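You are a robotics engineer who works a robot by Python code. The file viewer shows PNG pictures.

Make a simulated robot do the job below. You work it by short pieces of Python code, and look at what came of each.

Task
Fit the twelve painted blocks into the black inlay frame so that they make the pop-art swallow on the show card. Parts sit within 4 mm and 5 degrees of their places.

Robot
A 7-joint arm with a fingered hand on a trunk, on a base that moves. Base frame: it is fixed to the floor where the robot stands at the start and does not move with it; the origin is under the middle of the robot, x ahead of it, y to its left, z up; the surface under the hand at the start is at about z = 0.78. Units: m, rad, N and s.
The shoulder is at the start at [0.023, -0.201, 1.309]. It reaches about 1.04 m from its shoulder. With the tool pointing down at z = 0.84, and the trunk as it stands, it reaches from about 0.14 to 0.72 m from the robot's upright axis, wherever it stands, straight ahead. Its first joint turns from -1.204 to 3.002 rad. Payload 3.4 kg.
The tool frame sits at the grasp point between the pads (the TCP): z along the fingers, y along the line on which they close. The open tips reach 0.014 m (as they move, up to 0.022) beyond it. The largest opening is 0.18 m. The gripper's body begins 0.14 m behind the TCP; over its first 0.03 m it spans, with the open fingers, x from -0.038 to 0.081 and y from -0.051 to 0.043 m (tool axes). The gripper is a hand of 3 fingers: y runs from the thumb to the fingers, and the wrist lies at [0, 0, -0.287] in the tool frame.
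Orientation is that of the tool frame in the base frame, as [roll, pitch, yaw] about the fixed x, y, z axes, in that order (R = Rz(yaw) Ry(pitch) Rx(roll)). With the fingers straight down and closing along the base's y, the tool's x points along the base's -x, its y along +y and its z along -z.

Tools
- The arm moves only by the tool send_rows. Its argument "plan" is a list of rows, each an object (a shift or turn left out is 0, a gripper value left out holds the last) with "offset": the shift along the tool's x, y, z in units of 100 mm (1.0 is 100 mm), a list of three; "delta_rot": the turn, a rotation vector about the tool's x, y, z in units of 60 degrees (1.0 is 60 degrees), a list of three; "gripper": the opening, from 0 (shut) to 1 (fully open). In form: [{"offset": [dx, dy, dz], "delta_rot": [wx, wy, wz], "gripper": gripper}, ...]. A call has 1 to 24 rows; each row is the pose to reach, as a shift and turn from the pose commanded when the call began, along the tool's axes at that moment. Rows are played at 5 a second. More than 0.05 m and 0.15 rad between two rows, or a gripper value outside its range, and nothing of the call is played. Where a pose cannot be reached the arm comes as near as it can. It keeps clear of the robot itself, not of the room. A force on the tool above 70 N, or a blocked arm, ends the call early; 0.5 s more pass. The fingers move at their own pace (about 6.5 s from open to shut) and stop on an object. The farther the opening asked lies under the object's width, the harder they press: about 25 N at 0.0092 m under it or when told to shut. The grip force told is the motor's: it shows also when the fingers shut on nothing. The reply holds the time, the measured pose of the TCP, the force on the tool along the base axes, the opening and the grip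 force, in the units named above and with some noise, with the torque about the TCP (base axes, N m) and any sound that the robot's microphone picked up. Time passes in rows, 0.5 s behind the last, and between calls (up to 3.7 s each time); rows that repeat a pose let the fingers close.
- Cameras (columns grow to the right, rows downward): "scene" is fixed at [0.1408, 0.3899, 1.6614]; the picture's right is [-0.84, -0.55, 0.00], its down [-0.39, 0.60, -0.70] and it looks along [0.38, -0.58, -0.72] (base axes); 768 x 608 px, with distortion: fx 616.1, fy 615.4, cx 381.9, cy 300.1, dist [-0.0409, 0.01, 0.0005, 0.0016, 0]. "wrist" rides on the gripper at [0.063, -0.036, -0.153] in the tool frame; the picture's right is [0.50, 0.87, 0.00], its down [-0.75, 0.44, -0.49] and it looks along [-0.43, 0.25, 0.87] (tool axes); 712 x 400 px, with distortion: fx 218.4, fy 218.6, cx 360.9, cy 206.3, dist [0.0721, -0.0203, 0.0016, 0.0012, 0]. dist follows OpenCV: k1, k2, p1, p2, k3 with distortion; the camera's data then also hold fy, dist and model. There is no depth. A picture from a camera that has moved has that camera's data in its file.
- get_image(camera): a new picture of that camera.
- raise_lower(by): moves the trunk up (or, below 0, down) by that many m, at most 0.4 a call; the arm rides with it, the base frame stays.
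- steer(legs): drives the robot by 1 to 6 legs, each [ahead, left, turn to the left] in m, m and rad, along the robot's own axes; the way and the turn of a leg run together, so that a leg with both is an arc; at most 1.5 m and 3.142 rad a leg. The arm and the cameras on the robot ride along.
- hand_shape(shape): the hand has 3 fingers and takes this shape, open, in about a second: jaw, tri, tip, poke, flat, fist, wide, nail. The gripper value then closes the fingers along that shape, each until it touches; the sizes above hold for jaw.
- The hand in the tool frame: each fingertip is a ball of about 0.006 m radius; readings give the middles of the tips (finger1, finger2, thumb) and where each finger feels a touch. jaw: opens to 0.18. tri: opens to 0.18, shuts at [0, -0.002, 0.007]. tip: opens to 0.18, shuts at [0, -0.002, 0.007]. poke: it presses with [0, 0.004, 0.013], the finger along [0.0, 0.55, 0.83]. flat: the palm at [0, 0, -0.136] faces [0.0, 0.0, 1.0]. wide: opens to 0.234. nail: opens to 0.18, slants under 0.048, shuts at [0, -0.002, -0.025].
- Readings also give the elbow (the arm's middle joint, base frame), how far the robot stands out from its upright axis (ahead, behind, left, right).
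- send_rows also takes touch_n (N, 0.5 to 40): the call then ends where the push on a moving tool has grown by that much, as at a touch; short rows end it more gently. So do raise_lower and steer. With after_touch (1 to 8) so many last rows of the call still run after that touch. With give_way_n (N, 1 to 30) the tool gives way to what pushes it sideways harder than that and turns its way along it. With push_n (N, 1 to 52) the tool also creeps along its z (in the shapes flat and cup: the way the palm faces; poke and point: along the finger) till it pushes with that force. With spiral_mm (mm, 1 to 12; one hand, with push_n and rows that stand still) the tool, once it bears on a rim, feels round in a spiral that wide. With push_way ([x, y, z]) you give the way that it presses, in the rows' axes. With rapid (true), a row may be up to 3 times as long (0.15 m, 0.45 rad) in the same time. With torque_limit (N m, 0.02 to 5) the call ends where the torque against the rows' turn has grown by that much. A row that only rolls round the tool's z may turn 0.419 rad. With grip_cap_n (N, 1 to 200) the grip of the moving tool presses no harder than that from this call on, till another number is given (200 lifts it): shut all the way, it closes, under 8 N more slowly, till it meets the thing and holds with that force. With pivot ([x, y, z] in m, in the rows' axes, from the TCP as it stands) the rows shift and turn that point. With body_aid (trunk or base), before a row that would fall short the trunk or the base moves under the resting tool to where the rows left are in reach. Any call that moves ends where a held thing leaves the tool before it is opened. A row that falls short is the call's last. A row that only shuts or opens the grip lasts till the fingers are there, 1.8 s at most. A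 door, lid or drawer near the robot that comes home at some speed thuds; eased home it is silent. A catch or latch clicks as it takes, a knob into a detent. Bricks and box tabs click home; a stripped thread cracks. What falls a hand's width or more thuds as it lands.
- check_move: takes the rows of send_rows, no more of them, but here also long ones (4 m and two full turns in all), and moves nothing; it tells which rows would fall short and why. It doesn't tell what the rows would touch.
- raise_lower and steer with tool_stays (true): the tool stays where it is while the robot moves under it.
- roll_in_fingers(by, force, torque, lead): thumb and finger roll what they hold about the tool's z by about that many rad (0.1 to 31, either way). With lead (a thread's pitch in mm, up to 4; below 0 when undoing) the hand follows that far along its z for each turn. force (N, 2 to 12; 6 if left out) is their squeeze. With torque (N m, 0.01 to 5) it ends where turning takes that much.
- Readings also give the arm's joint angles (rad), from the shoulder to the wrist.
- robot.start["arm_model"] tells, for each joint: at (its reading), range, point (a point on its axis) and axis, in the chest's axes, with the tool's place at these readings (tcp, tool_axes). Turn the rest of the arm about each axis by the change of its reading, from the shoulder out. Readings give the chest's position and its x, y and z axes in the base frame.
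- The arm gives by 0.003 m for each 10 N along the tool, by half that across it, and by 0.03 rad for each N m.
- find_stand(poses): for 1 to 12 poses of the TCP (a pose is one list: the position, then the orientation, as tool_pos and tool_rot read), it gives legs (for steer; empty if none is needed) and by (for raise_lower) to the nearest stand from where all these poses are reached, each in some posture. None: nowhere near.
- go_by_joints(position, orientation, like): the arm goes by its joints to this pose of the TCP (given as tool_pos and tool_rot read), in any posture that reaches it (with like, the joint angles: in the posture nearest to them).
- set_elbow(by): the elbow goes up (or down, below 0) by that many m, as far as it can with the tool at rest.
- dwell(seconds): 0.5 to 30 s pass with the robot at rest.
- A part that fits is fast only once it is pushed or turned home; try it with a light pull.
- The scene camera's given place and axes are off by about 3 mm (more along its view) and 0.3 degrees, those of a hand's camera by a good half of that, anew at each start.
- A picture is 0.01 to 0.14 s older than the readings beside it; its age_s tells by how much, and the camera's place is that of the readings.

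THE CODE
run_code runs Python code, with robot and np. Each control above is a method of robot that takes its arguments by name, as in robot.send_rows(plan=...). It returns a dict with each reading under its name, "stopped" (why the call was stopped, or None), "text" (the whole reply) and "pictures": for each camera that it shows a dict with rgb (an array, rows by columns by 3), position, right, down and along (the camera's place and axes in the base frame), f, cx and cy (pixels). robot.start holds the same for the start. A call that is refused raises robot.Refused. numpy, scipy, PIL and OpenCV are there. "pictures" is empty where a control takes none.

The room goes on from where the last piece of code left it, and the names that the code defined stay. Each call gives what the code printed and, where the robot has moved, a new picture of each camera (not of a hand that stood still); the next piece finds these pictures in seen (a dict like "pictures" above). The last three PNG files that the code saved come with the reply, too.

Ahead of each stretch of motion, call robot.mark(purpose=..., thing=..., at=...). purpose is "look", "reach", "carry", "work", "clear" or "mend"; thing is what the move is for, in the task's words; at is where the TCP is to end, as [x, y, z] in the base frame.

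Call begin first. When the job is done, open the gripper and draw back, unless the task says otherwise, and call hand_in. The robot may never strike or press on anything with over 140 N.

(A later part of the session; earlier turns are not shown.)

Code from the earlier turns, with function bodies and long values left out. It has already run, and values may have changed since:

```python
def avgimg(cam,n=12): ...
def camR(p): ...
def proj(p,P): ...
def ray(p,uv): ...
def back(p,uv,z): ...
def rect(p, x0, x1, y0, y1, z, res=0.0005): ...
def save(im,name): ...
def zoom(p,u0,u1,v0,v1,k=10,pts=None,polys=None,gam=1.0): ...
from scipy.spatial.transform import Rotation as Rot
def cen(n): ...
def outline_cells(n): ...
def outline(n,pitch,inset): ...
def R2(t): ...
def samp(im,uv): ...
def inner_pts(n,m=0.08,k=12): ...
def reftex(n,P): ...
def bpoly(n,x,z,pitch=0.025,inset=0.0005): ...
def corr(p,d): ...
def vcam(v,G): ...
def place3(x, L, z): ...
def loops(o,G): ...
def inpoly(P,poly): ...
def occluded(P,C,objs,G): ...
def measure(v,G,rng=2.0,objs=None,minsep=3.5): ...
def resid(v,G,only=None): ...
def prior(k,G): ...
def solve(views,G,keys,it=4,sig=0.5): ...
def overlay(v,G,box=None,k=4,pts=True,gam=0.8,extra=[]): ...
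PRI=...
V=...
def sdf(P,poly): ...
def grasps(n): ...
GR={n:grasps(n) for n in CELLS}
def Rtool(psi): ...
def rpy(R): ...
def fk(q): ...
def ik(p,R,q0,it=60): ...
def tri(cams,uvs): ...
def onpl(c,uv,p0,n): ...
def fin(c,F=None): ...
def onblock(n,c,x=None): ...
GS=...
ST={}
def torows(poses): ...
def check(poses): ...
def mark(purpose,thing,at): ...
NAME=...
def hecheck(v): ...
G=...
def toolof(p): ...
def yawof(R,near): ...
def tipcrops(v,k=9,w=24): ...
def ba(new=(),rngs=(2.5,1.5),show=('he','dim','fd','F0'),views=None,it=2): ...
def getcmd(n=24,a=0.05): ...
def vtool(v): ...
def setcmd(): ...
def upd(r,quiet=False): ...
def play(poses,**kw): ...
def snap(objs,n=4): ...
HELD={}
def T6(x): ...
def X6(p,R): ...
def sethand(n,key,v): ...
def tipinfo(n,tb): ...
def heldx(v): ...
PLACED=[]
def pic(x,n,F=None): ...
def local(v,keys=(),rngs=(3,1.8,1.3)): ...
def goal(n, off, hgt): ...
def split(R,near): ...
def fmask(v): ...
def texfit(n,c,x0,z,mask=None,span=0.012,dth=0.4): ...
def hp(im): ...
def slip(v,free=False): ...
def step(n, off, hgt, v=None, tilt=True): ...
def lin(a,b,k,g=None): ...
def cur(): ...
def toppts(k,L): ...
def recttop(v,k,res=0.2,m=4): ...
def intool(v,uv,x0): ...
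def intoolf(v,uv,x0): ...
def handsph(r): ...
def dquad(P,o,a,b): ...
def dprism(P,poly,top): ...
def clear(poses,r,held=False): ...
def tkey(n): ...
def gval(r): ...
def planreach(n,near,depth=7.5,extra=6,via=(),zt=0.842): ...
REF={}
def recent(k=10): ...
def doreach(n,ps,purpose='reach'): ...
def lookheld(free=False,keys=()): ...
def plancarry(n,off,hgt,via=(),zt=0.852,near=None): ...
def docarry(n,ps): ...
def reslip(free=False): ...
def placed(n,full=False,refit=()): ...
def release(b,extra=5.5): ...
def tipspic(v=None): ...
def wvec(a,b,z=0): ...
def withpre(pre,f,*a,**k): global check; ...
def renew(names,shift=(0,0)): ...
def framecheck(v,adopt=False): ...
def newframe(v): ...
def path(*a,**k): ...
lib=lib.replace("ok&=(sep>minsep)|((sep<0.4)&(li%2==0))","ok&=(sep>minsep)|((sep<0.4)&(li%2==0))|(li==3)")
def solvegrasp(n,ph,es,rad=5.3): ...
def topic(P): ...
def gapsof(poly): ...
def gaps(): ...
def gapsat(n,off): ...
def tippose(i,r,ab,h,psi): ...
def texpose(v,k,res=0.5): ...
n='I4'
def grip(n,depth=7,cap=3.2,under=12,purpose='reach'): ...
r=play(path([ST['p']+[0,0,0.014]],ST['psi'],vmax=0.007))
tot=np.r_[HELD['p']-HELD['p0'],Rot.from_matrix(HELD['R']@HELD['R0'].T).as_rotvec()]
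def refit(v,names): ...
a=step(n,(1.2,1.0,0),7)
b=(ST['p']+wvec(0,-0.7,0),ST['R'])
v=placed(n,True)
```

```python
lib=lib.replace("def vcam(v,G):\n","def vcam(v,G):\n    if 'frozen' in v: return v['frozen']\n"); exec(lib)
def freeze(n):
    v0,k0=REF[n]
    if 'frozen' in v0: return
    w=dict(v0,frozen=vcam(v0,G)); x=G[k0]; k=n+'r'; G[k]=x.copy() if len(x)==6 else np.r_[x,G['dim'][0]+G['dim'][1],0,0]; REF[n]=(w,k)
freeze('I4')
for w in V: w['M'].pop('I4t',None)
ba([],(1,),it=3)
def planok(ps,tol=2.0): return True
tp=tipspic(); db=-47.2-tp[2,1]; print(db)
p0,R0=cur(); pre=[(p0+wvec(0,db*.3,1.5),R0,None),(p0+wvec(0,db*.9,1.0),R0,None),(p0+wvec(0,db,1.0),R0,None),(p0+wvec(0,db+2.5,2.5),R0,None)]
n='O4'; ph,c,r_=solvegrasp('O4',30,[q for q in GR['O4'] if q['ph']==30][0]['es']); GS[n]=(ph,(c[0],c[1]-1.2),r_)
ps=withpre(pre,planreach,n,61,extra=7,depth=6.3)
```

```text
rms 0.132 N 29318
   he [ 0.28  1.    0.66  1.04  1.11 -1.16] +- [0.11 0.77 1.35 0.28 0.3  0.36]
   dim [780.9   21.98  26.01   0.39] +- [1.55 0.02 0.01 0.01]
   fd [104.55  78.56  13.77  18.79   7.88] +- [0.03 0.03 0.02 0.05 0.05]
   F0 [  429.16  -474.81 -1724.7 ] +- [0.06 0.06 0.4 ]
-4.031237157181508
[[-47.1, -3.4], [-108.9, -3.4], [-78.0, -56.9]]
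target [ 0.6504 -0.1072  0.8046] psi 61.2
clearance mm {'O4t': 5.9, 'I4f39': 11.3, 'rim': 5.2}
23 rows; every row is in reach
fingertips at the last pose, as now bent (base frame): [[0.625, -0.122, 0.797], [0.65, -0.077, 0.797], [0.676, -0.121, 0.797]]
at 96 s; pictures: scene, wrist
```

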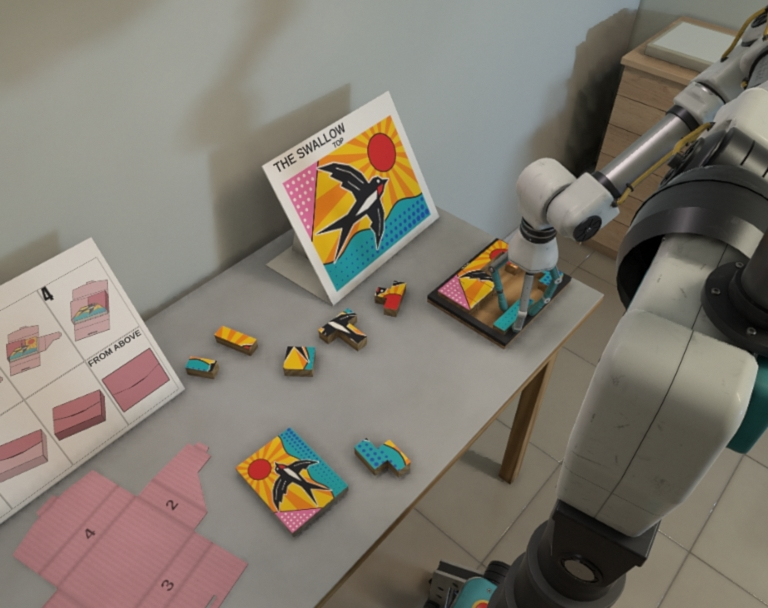

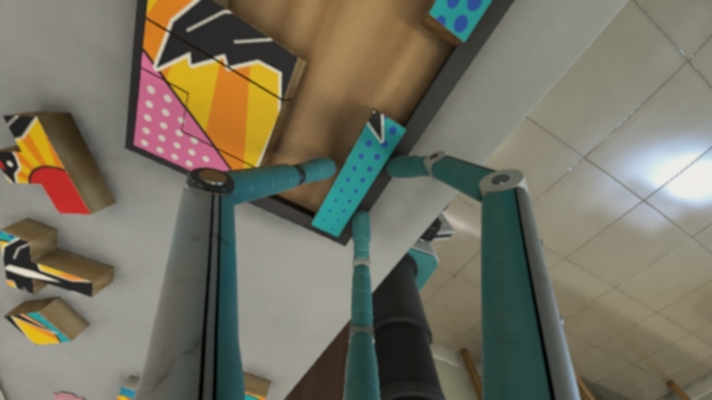

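```python
PRI['dim']=(np.array([.7804,.022,.026,.0004]),np.array([.00003,.0003,.00001,.0005])); ba([],(1,),it=2,show=('he','dim'))
for k in REF: freeze(k)
ps=withpre(pre,planreach,n,61,extra=7,depth=6.3); renew(['I4'],(0,-0.7))
v=doreach(n,ps)
```

```text
rms 0.131 N 29318
   he [ 0.28  0.76  1.09  1.04  1.11 -1.15] +- [0.11 0.12 0.11 0.28 0.3  0.36]
   dim [780.4   21.98  26.01   0.39] +- [0.03 0.02 0.01 0.01]
target [ 0.6504 -0.1072  0.8041] psi 61.2
clearance mm {'O4t': 5.9, 'I4f39': 11.3, 'rim': 5.7}
23 rows; every row is in reach
fingertips at the last pose, as now bent (base frame): [[0.625, -0.122, 0.796], [0.65, -0.077, 0.796], [0.676, -0.121, 0.796]]
t: 100.9 | tool_pos: [0.6497, -0.108, 0.8033] | tool_rot: [3.138, 0.002, -2.074] | wrist_force: [0.6, -0.5, -0.2] | torque: [-0.01, 0.0, -0.01] | opening: 0.0752 | grasp_force: 0.1 | fingertips: [[0.0374, 0.0219, 0.0071], [-0.0379, 0.0215, 0.0077], [0.0, -0.0444, 0.007]] | joint angles: [0.834, 0.545, -1.155, 1.745, 0.953, -1.644, -1.597] | meas-cmd [-0.7 -0.8 -0.8] [ 3.  2. -0.] | stopped: None
cam-tool minus reading mm [ 1.45  1.29 -0.63] rot mrad [ 1.6 -1.7 -1.3]
rms 0.132 N 29739
   he [ 0.26  0.73  1.12  1.07  1.09 -1.08] +- [0.11 0.12 0.11 0.27 0.29 0.35]
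   dim [780.4   21.98  26.01   0.39] +- [0.03 0.02 0.01 0.01]
   O4t [  647.31  -109.1  -1026.73] +- [0.13 0.13 1.05]
   v40 [-0.2  -0.46 -0.04 -0.72  1.35  1.82] +- [0.15 0.15 0.13 0.9  0.5  0.44]
tips in block (picture mm) [[-78.0, -65.2, -6.9], [-115.4, 0.2, -7.3], [-39.4, 0.3, -6.9]] dist [13.6 11.8 13.1]
centre err mm [0.58 0.07] tilt [ 4.4  1.8 -0. ]
at 101 s; pictures: scene, wrist, a.png
```

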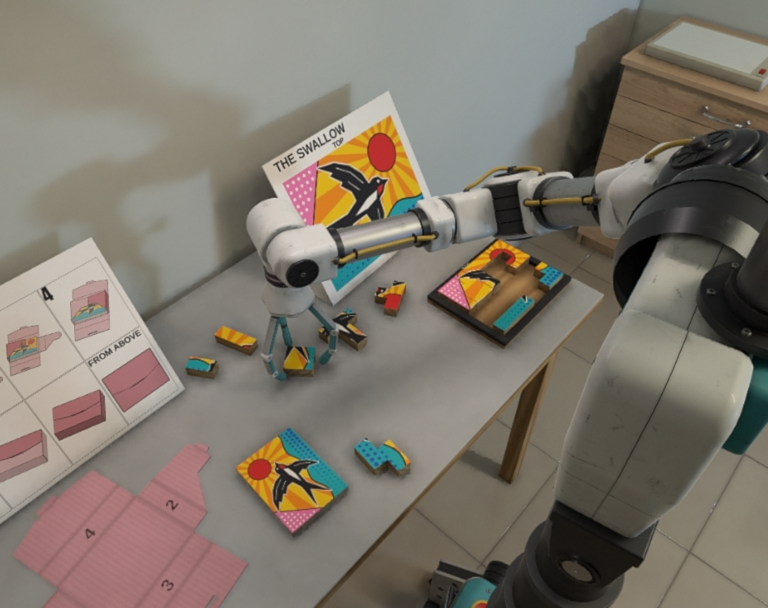

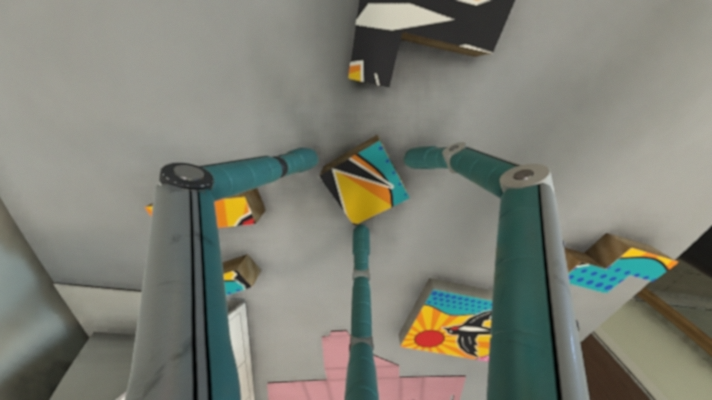

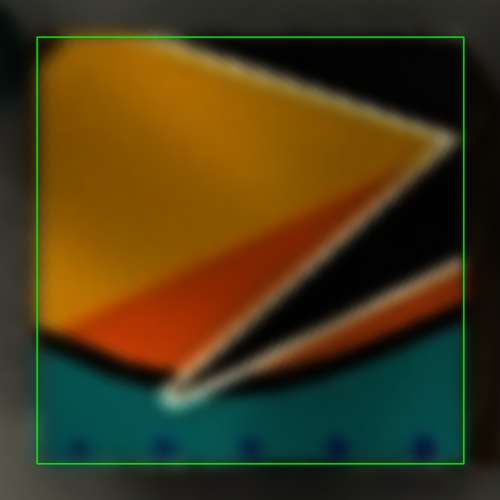

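```python
freeze(n); grip(n,depth=6.5)
ps=plancarry(n,(2.5,0.1,0),26,zt=0.852)
```

```text
t: 102.3 | tool_pos: [0.6504, -0.1072, 0.803] | tool_rot: [3.138, 0.002, -2.074] | wrist_force: [0.4, 0.7, -0.3] | torque: [0.01, -0.03, 0.02] | opening: 0.0565 | grasp_force: 2.3 | fingertips: [[0.0295, 0.017, 0.0076], [-0.0305, 0.0174, 0.0071], [-0.0003, -0.0349, 0.007]] | touch: [[0.0252, 0.0138, 0.0075], [-0.0271, 0.0132, 0.0068], [-0.0025, -0.0305, 0.0068]] | joint angles: [0.833, 0.546, -1.155, 1.749, 0.953, -1.644, -1.597] | meas-cmd [ 0.6  0.1 -1.3] [ 3.  2. -0.] | stopped: None
cam-tool minus reading mm [ 0.97 -0.45  0.  ] rot mrad [ 2.1 -2.9 -0.4]
local rms 0.153 N 331 [-0.91 -0.13 -0.28 -0.96  1.94  0.48] +- [0.04 0.05 0.07 0.87 0.36 0.31]
moved by grip mm/mrad [ 0.16 -0.59 -1.88] +- [0.07 0.07 3.49] res 1.4
  6dof [ 0.01 -0.05  0.29  0.11 -1.58  2.63] +- [ 0.1   0.27  7.16  0.53 27.11 18.48] res 1.4
tips in block (picture mm) [[-78.0, -56.5, -7.3], [-108.5, -4.8, -6.6], [-48.1, -4.7, -6.8]] dist [4.9 4.9 4.3]
to [ 0.4186 -0.3971  0.8378] 21.3
clearance mm {'held-L4fn38': 5.4, 'held-P5fn38': 5.4, 'held-I4fn40': 5.4}
20 rows; every row is in reach
fingertips at the last pose, as now bent (base frame): [[0.386, -0.392, 0.83], [0.44, -0.369, 0.83], [0.432, -0.429, 0.83]]
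at 102 s; pictures: scene, wrist, b.png
```

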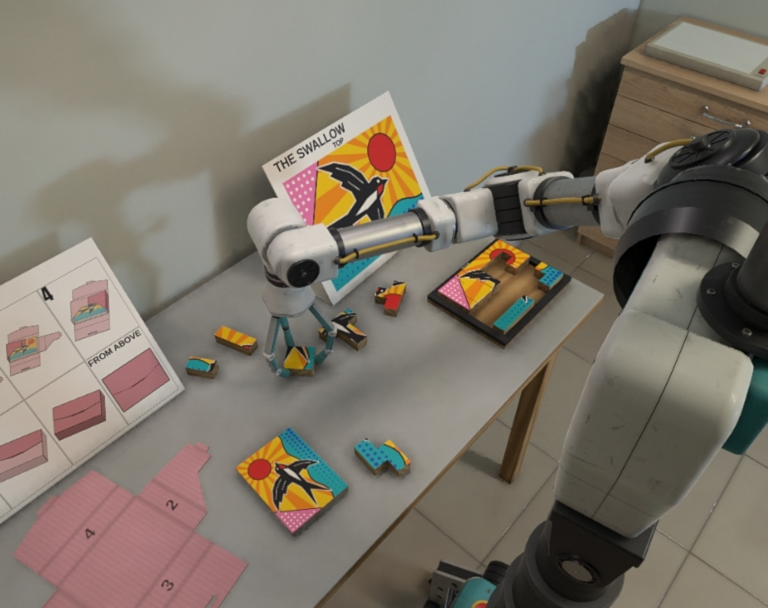

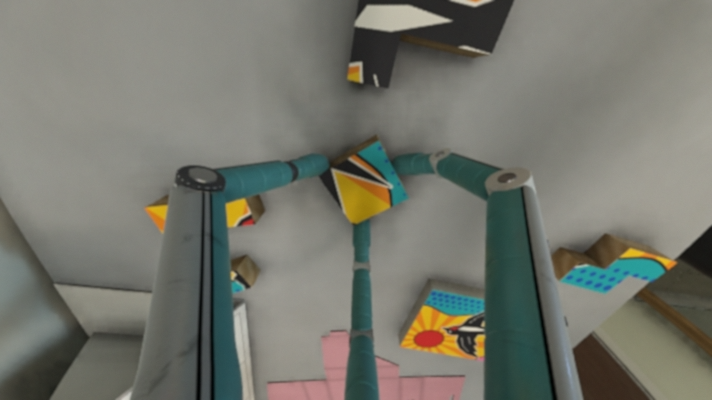

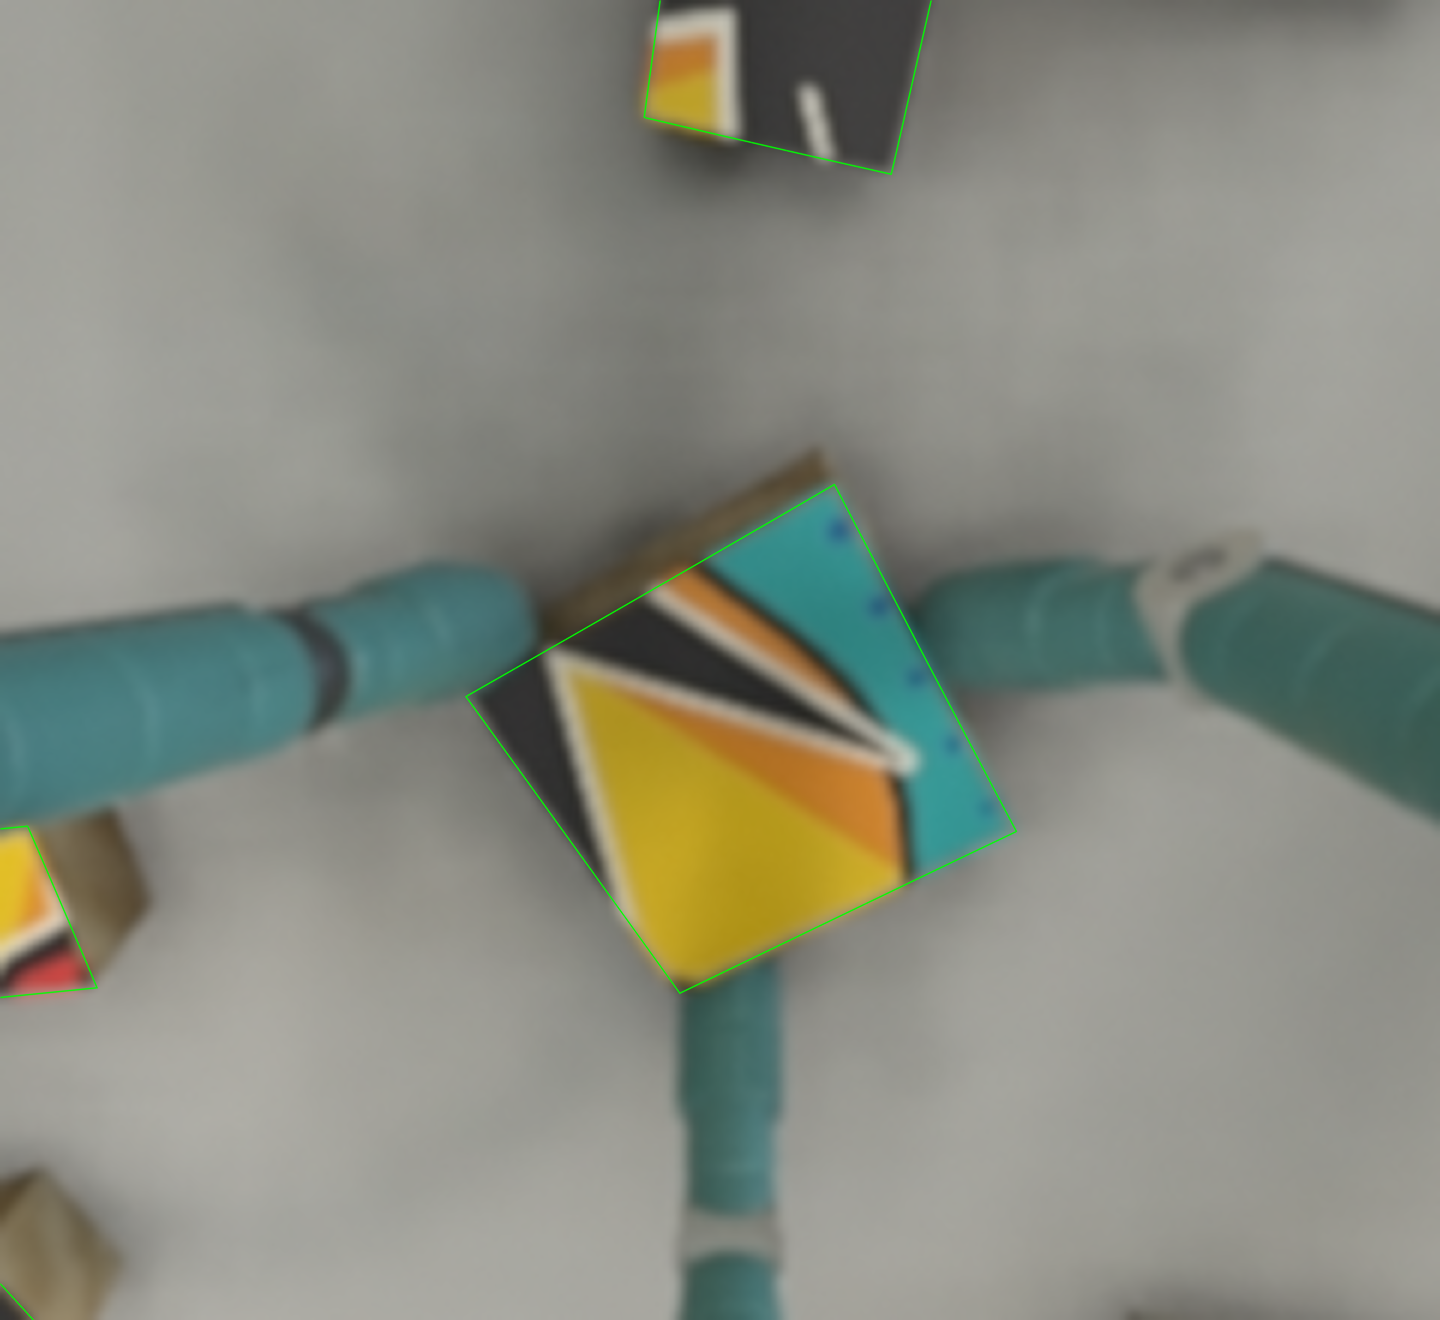

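```python
ps=plancarry(n,(0.3,0.1,0),26,zt=0.85)
v=docarry(n,ps); refit(v,['I4']); reslip(); framecheck(v); gaps()
```

```text
to [ 0.4189 -0.3949  0.8378] 21.3
clearance mm {'held-L4fn38': 5.4, 'held-P5fn38': 5.4, 'held-I4fn40': 5.4}
20 rows; every row is in reach
fingertips at the last pose, as now bent (base frame): [[0.386, -0.389, 0.83], [0.441, -0.367, 0.83], [0.432, -0.427, 0.83]]
t: 106.7 | tool_pos: [0.4194, -0.3954, 0.8374] | tool_rot: [3.135, 0.002, -2.765] | wrist_force: [0.2, -0.1, -0.4] | torque: [0.0, 0.0, 0.01] | opening: 0.0568 | grasp_force: 3.0 | fingertips: [[0.0295, 0.017, 0.0076], [-0.0296, 0.0169, 0.0069], [-0.0003, -0.0349, 0.007]] | touch: [[0.0236, 0.0134, 0.0068], [-0.028, 0.013, 0.0066], [-0.0016, -0.0315, 0.0068]] | joint angles: [0.279, 1.593, -0.925, 2.368, 1.084, -1.114, -1.047] | meas-cmd [ 0.5 -0.5 -0.4] [3. 3. 5.] | stopped: None
cam-tool minus reading mm [ 0.92  0.83 -0.06] rot mrad [-0.9 -0.5 -1.6]
local rms 0.224 N 823 [-0.59 -0.89 -0.34 -0.68 -0.85  1.21] +- [0.05 0.05 0.08 0.49 0.68 0.36]
slip mm/mrad [ 0.06  0.41 -0.07  7.53  3.36 -8.14] res 2.6 free [-0.    0.44 -0.19 13.44 11.52 -6.89]
held off place (a,b mm, deg) [ 0.76  1.39 -0.19] bottom over floor 26.4 tilt [ 3.2 -6.7] vis-cmd [ 0.81 -0.51 -0.78]
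local rms 0.173 N 827 [-0.43 -0.94 -0.39 -0.1  -0.32  1.07] +- [0.05 0.06 0.08 0.54 0.67 0.43]
local rms 0.163 N 811 [-0.42 -0.9  -0.4  -0.17 -0.35  1.  ] +- [0.05 0.06 0.08 0.53 0.67 0.41]
  L4fn38 [-0.83  0.76 -0.08] 45 (array([-0.7 ,  0.81, -0.01]), 2.7)
  U5fm20 [ 0.77  0.37 -0.13] 139 (array([0.69, 0.6 , 0.01]), 3.8)
  V5fn38 [0.14 0.94 0.05] 134 (array([0.15, 0.85, 0.07]), 3.0)
  L3f27 [ 0.85 -0.93  0.02] 0 None
  P5fn38 [-0.32  0.83 -0.01] 19 (array([-0.54,  0.59,  0.69]), 7.1)
  I4fn43 [-0.49 -0.07  0.24] 96 (array([-0.58, -0.22,  0.36]), 3.0)
[ 0.062   0.4075 -0.0663  7.5341  3.3649 -8.1437] [ 0.7405  1.5593 -0.2007]
frame moved [-0.2   0.41 -0.65] +- [0.25 0.31 1.26] 0.11383393267748743 {'L4fn38': [-0.61, 0.83, -0.17], 'U5fm20': [0.49, 0.63, 0.12], 'V5fn38': [0.27, 0.99, -0.15], 'L3f27': [1.26, -0.61, 0.05], 'P5fn38': [0.07, 1.02, -0.52], 'I4fn43': [-0.44, 0.01, 0.27]}
 held then [ 0.74  1.65 -0.17]
gaps now {'+bL4': -0.22, '+bP5': -0.08, '-arim': 1.49, '-bI4': 2.43}
at 107 s; pictures: scene, wrist, b.png
```

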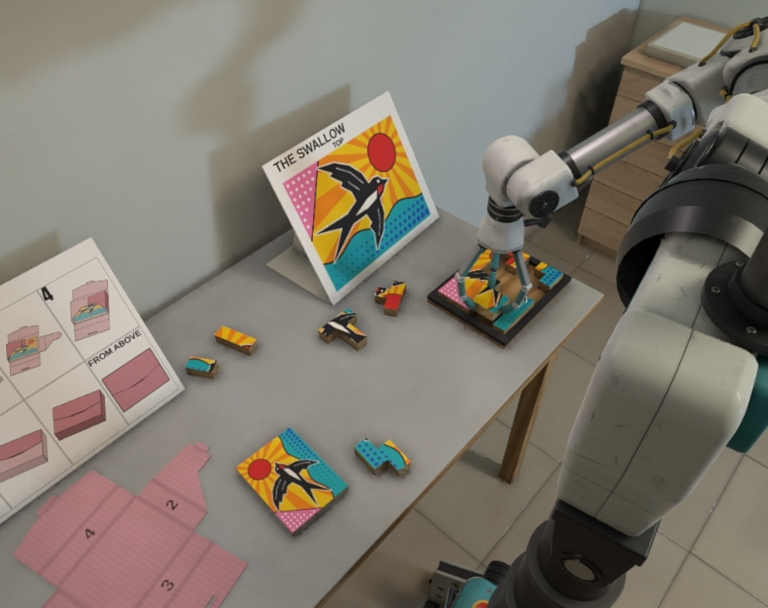

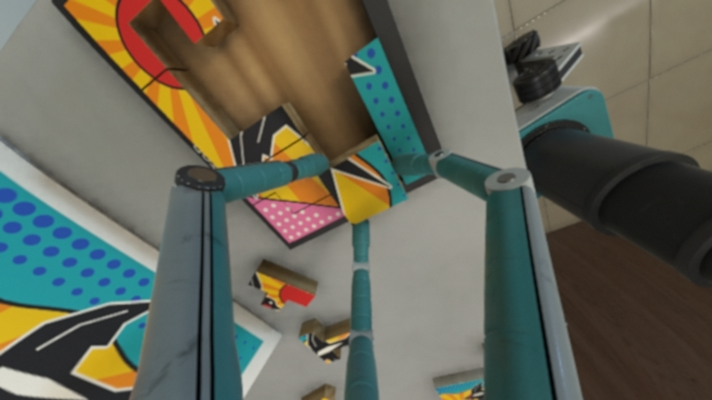

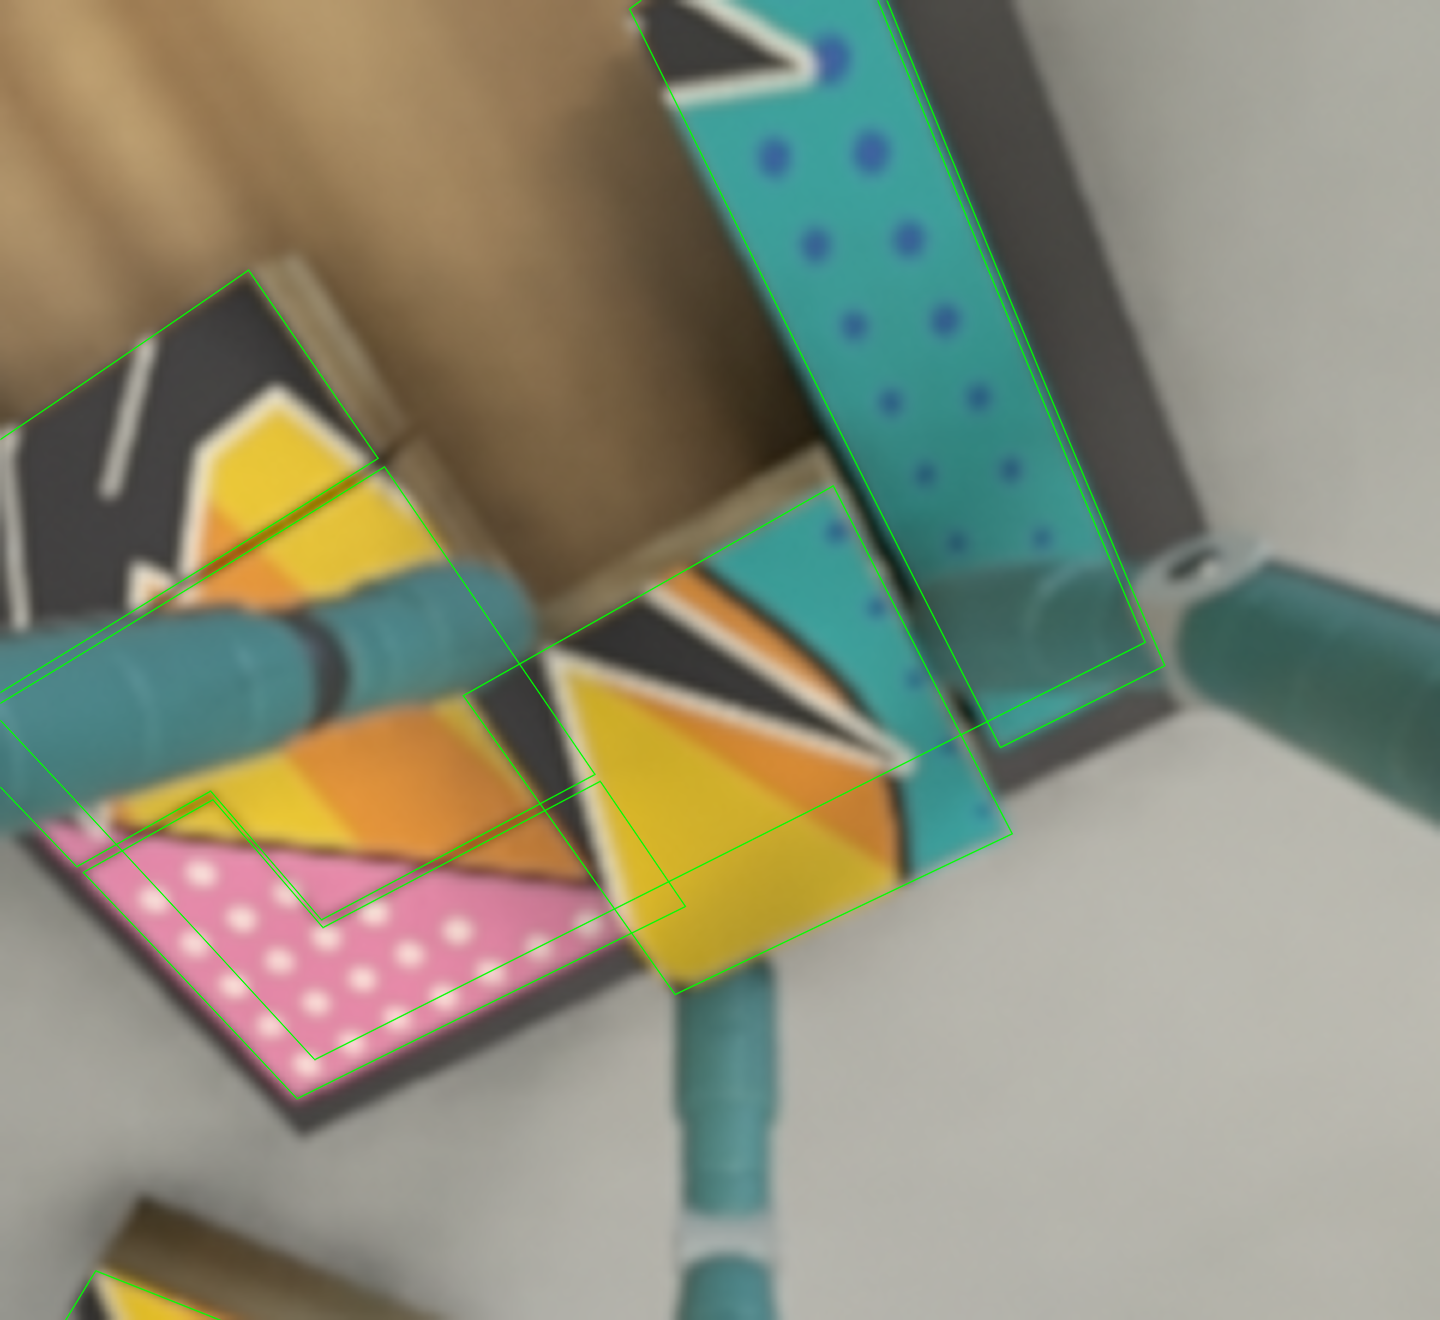

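```python
a=step(n,(0.2,-0.1,0.1),24.5); a2=step(n,(0.1,-0.1,0.1),20); b=step(n,(-0.1,-0.1,0.1),15)
mark('carry',NAME[n],b[0]); r=play(lin(cur(),a,1)+lin(a,a2,2)+lin(a2,b,2),touch_n=2.0); v=lookheld(); gaps(); print(tipspic().round(1))
```

```text
t: 108.3 | tool_pos: [0.4187, -0.395, 0.825] | tool_rot: [3.136, -0.007, -2.764] | wrist_force: [-0.2, 0.4, -0.9] | torque: [-0.01, -0.02, -0.01] | opening: 0.0568 | grasp_force: 3.6 | fingertips: [[0.0295, 0.017, 0.0076], [-0.0296, 0.0169, 0.0069], [-0.0003, -0.0349, 0.007]] | touch: [[0.024, 0.014, 0.007], [-0.0282, 0.0117, 0.0073], [-0.0019, -0.0315, 0.0072]] | joint angles: [0.267, 1.566, -0.934, 2.351, 1.058, -1.121, -1.042] | meas-cmd [ 1.3 -1.2 -1.5] [2. 4. 1.] | stopped: None
cam-tool minus reading mm [-0.71  1.41  0.16] rot mrad [-0.6 -0.5 -0.6]
local rms 0.155 N 813 [-0.06 -0.53  0.14 -0.28 -0.43 -0.84] +- [0.04 0.04 0.07 0.44 0.59 0.36]
slip mm/mrad [ 0.05  0.42 -0.07  7.46  4.3  -8.42] res 2.7 free [-0.01  0.46 -0.19 13.33 12.97 -7.04]
held off place (a,b mm, deg) [-0.3  -0.59 -0.21] bottom over floor 14.7 tilt [0.6 1.6] vis-cmd [ 0.51 -0.27 -1.18]
gaps now {'+bL4': 2.09, '+bP5': 2.23, '-arim': 0.53, '-bI4': 0.12}
[[ -78.2  -57.6   29.7]
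 [-108.    -6.5   30. ]
 [ -48.5   -5.6   29.9]]
at 108 s; pictures: scene, wrist, b.png
```

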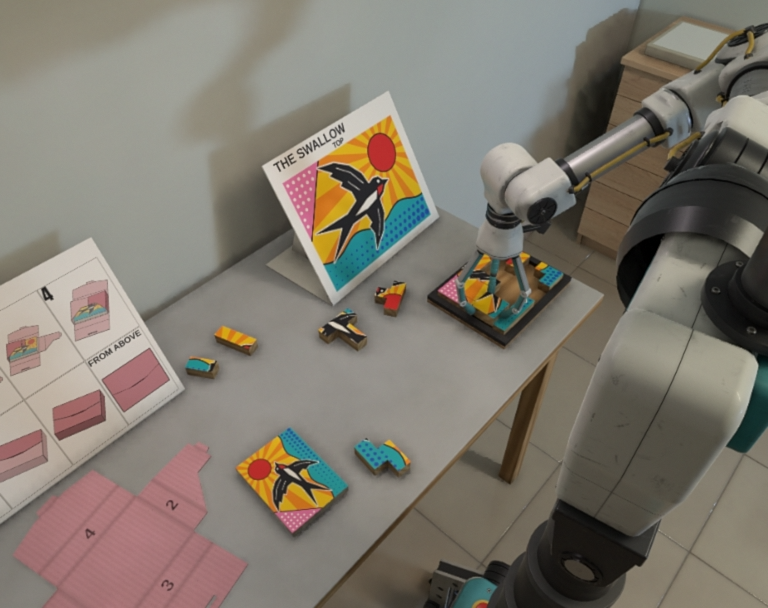

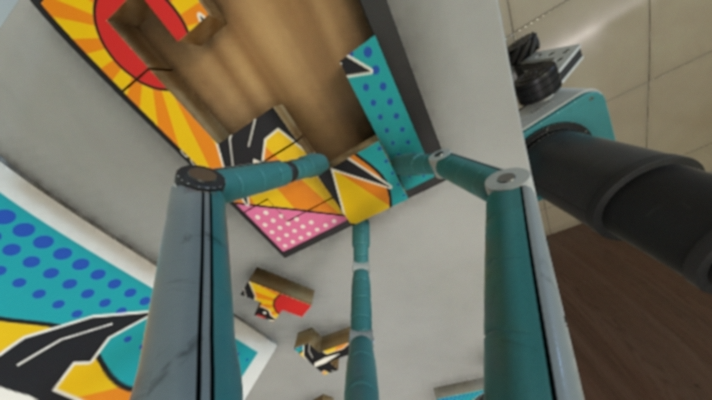

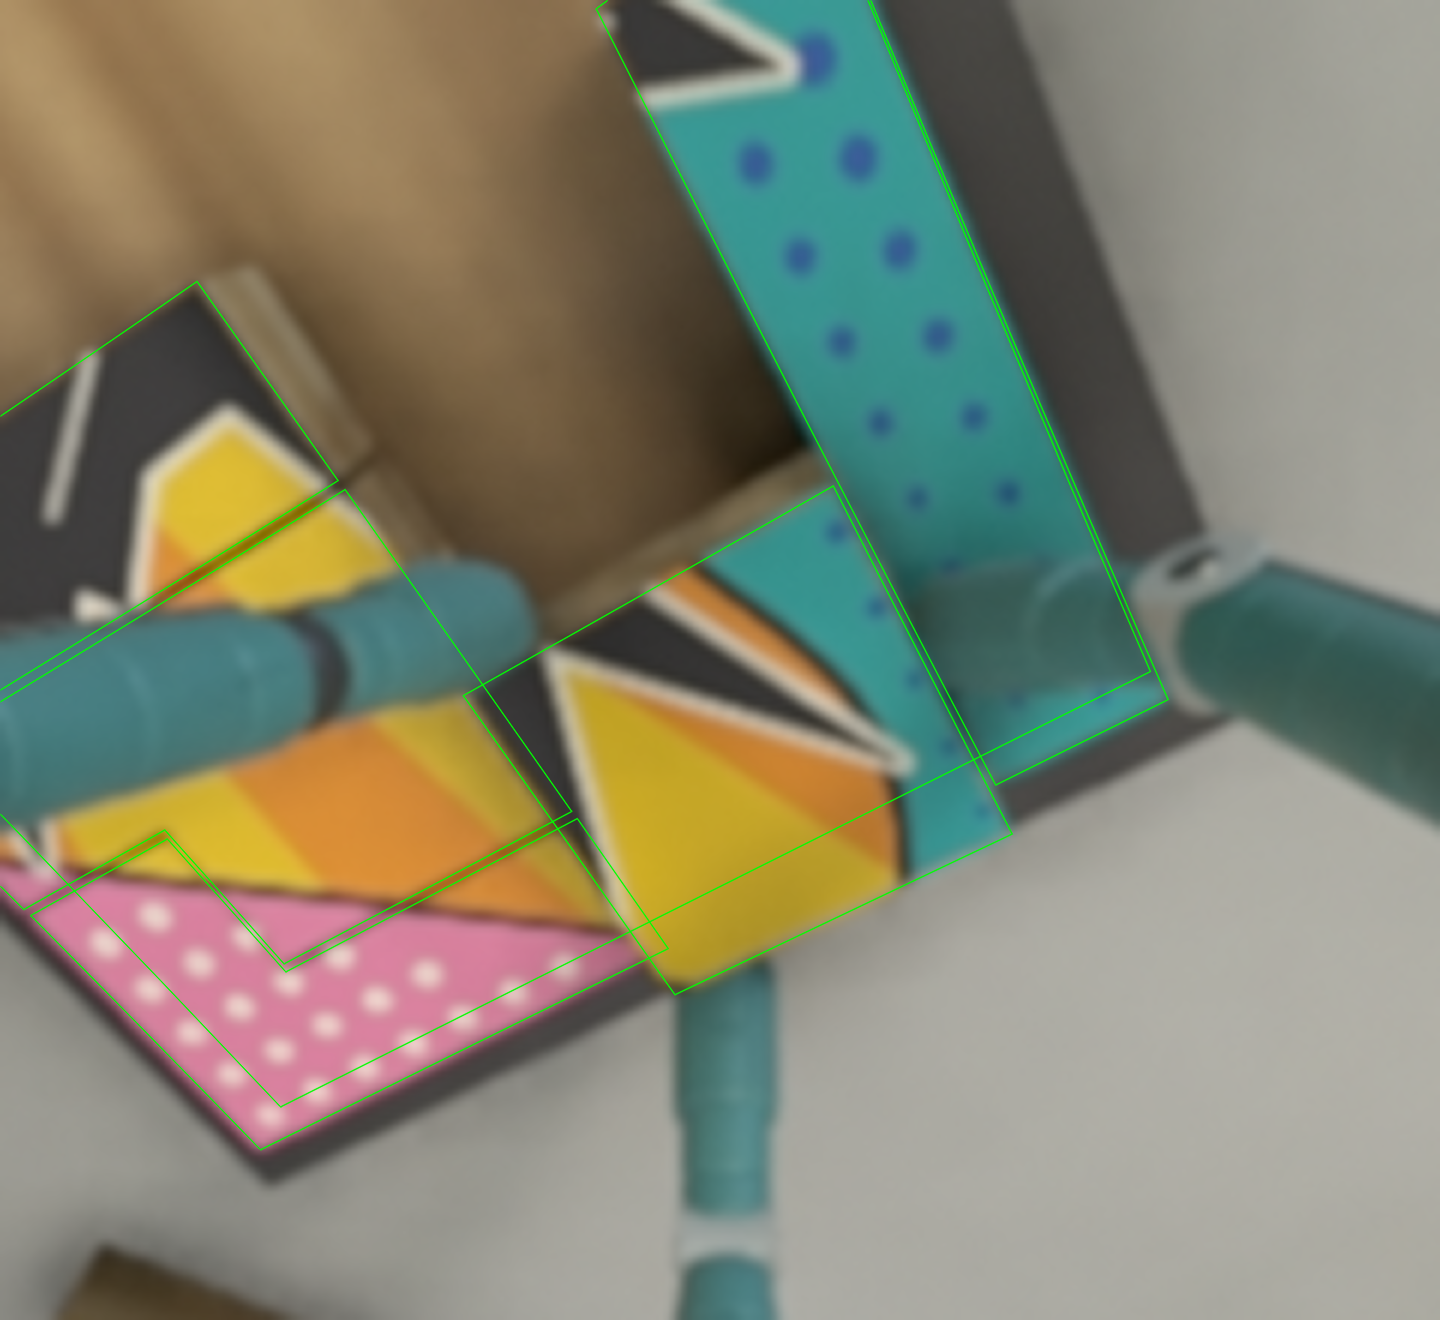

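```python
b=(ST['p']+wvec(0.45,0.6,-0.2),ST['R'])
mark('clear',NAME[n],b[0]); play(release(b,6))
v=placed(n,True,refit=('I4',))
```

```text
t: 109.6 | tool_pos: [0.4188, -0.3952, 0.825] | tool_rot: [3.136, -0.007, -2.764] | wrist_force: [-0.5, 0.2, -0.3] | torque: [-0.02, -0.02, 0.01] | opening: 0.0685 | grasp_force: 0.0 | fingertips: [[0.0353, 0.0197, 0.0071], [-0.0353, 0.0198, 0.0063], [-0.0004, -0.041, 0.0069]] | joint angles: [0.267, 1.566, -0.934, 2.351, 1.056, -1.121, -1.042] | meas-cmd [ 0.9 -0.8 -1.3] [2. 4. 1.] | stopped: None
cam-tool minus reading mm [-0.66  1.46  0.15] rot mrad [-1.  -0.9 -0.5]
local rms 0.149 N 902 [-0.09 -0.57 -0.09 -0.11 -0.13 -0.5 ] +- [0.05 0.05 0.07 0.5  0.58 0.42]
L4fn38 kept  [-0.83  0.76 -0.08] 51 | paint (array([-0.7 ,  0.93,  0.18]), array([0.1 , 0.09, 0.21]), 3.1)
U5fm20 kept  [ 0.77  0.37 -0.13] 141 | paint (array([0.66, 0.68, 0.09]), array([0.12, 0.12, 0.29]), 4.1)
V5fn38 kept  [0.14 0.94 0.05] 143 | paint (array([0.1 , 0.88, 0.09]), array([0.09, 0.07, 0.13]), 3.1)
L3f27 kept  [ 0.85 -0.93  0.02] 0 | paint None
P5fn38 kept  [-0.32  0.83 -0.01] 13 | paint (array([-0.52,  0.81,  0.7 ]), array([0.13, 0.17, 0.37]), 4.7)
I4f44 edges [-0.34 -0.46  0.26] 103 | paint (array([-0.47, -0.63,  0.41]), array([0.19, 0.08, 0.27]), 3.3)
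O4f44 edges [-0.14  2.    0.25] 56 | paint (array([-0.24, -0.96,  0.6 ]), array([0.05, 0.09, 0.22]), 3.0)
rms 0.133 N 32596
   he [ 0.29  0.75  1.08  1.06  1.09 -1.12] +- [0.11 0.11 0.11 0.26 0.28 0.34]
   dim [780.4   21.99  26.01   0.38] +- [0.03 0.02 0.01 0.01]
   fd [104.57  78.59  13.8   18.74   7.88] +- [0.03 0.03 0.02 0.05 0.05]
   F20 [  429.04  -475.19 -1725.01] +- [0.04 0.04 0.32]
   v44 [-0.13 -0.55 -0.04 -0.05  0.05 -0.45] +- [0.11 0.11 0.12 0.54 0.63 0.47]
{'L4fn38': [-0.71, 0.78, -0.02], 'U5fm20': [0.76, 0.46, -0.11], 'V5fn38': [0.29, 0.92, -0.08], 'L3f27': [0.88, -0.91, 0.05], 'P5fn38': [-0.27, 0.85, -0.03], 'I4f44': [-0.32, -0.51, 0.31], 'O4f44': [-0.15, -0.92, 0.47]}
seat check 6dof [-0.14  0.    2.11  0.4   0.04 -1.04] +- [ 0.17  0.22  6.96  0.64 26.44 21.41]
at 110 s; pictures: scene, wrist, b.png
```

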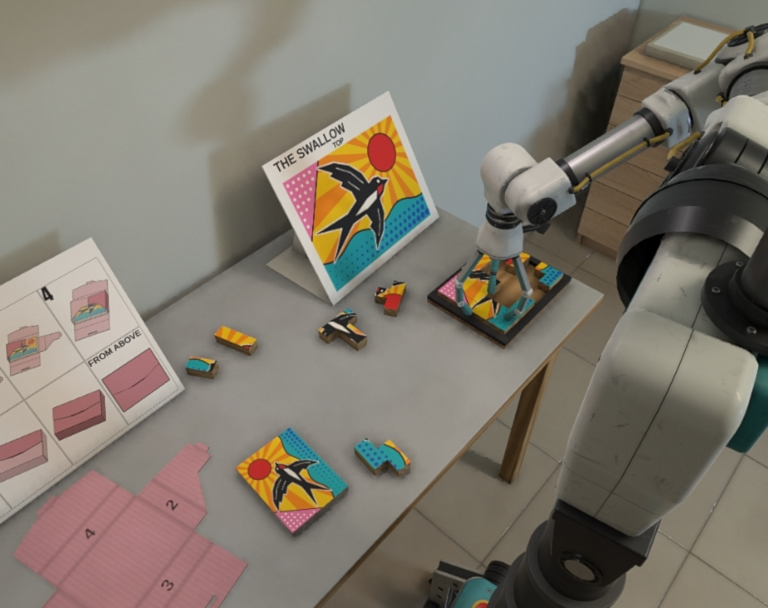

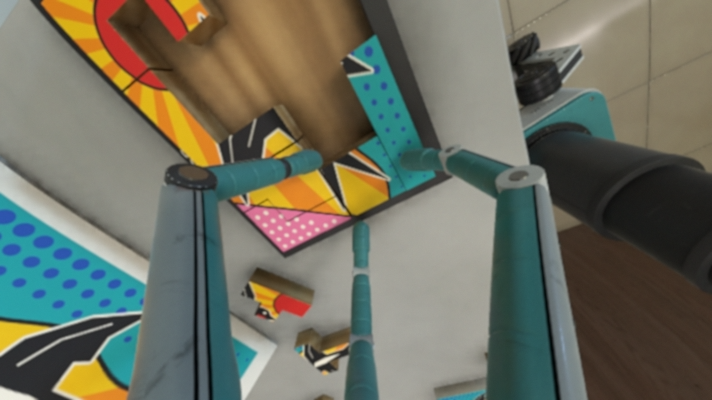

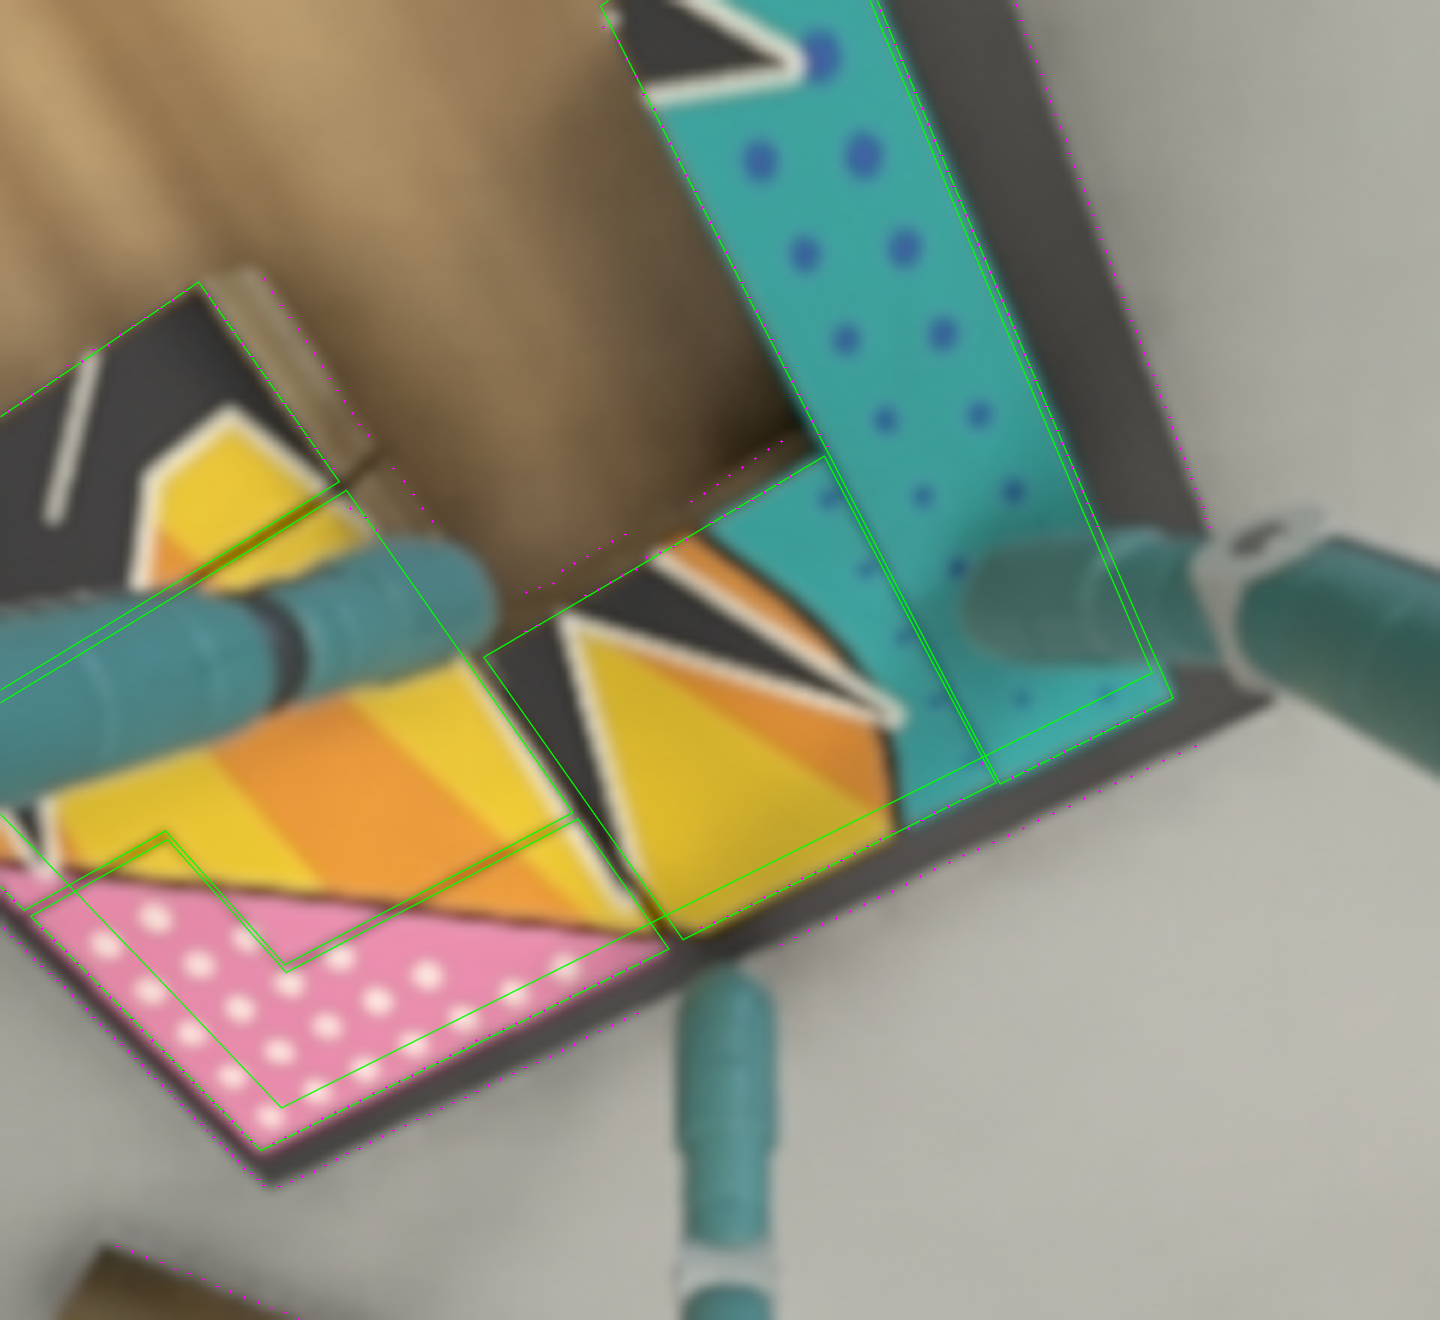

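```python
n='T4'; q=[q for q in GR[n] if q['ph']==51 and q['r']>30][0]; GS[n]=solvegrasp(n,52,q['es'])
ps=planreach(n,-111,extra=7,depth=6.3)
if clear(ps[4:],(GS[n][2]+7)/1000)>0.003:
    v=doreach(n,ps); freeze(n)
```

```text
[[53.0, 56.9], [-4.9, 33.5], [44.3, -4.9]]
target [ 0.6022 -0.3404  0.8041] psi -110.1
clearance mm {'card': 36.5, 'T4t': 5.3, 'L4fn38': 10.0, 'V5fn38': 11.5, 'P5fn38': 4.7, 'I4f44': 4.6, 'O4f44': 10.0}
22 rows; every row is in reach
fingertips at the last pose, as now bent (base frame): [[0.633, -0.314, 0.796], [0.609, -0.38, 0.796], [0.564, -0.326, 0.796]]
clearance mm {'card': 36.5, 'T4t': 5.3}
t: 114.6 | tool_pos: [0.6023, -0.34, 0.8039] | tool_rot: [-3.14, 0.002, 1.224] | wrist_force: [0.9, -0.5, -0.6] | torque: [0.02, 0.0, 0.01] | opening: 0.0755 | grasp_force: 0.2 | fingertips: [[0.0375, 0.0219, 0.0075], [-0.0376, 0.0218, 0.0066], [0.0, -0.044, 0.0067]] | joint angles: [0.504, 0.929, -0.754, 1.873, 0.991, -1.602, 1.028] | meas-cmd [ 0.1  0.4 -0.2] [-1.  2.  3.] | stopped: None
cam-tool minus reading mm [-0.67 -0.57 -0.88] rot mrad [-2.5  2.6  1.3]
rms 0.133 N 33329
   he [ 0.28  0.78  1.08  1.    1.11 -1.16] +- [0.11 0.11 0.11 0.26 0.28 0.33]
   dim [780.4   21.99  26.01   0.38] +- [0.03 0.02 0.01 0.01]
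   T4t [ 595.95 -333.85 1883.79] +- [0.07 0.07 0.75]
   v45 [ 0.05  0.24  0.05  1.73 -0.72 -1.65] +- [0.13 0.14 0.15 0.56 0.61 0.36]
tips in block (picture mm) [[47.3, -11.2, -7.0], [-12.0, 34.9, -5.9], [58.0, 63.8, -5.9]] dist [11.6 12.4 12.2]
centre err mm [-0.6   0.11] tilt [-2.1  4.  -0. ]
at 115 s; pictures: scene, wrist, a.png
```

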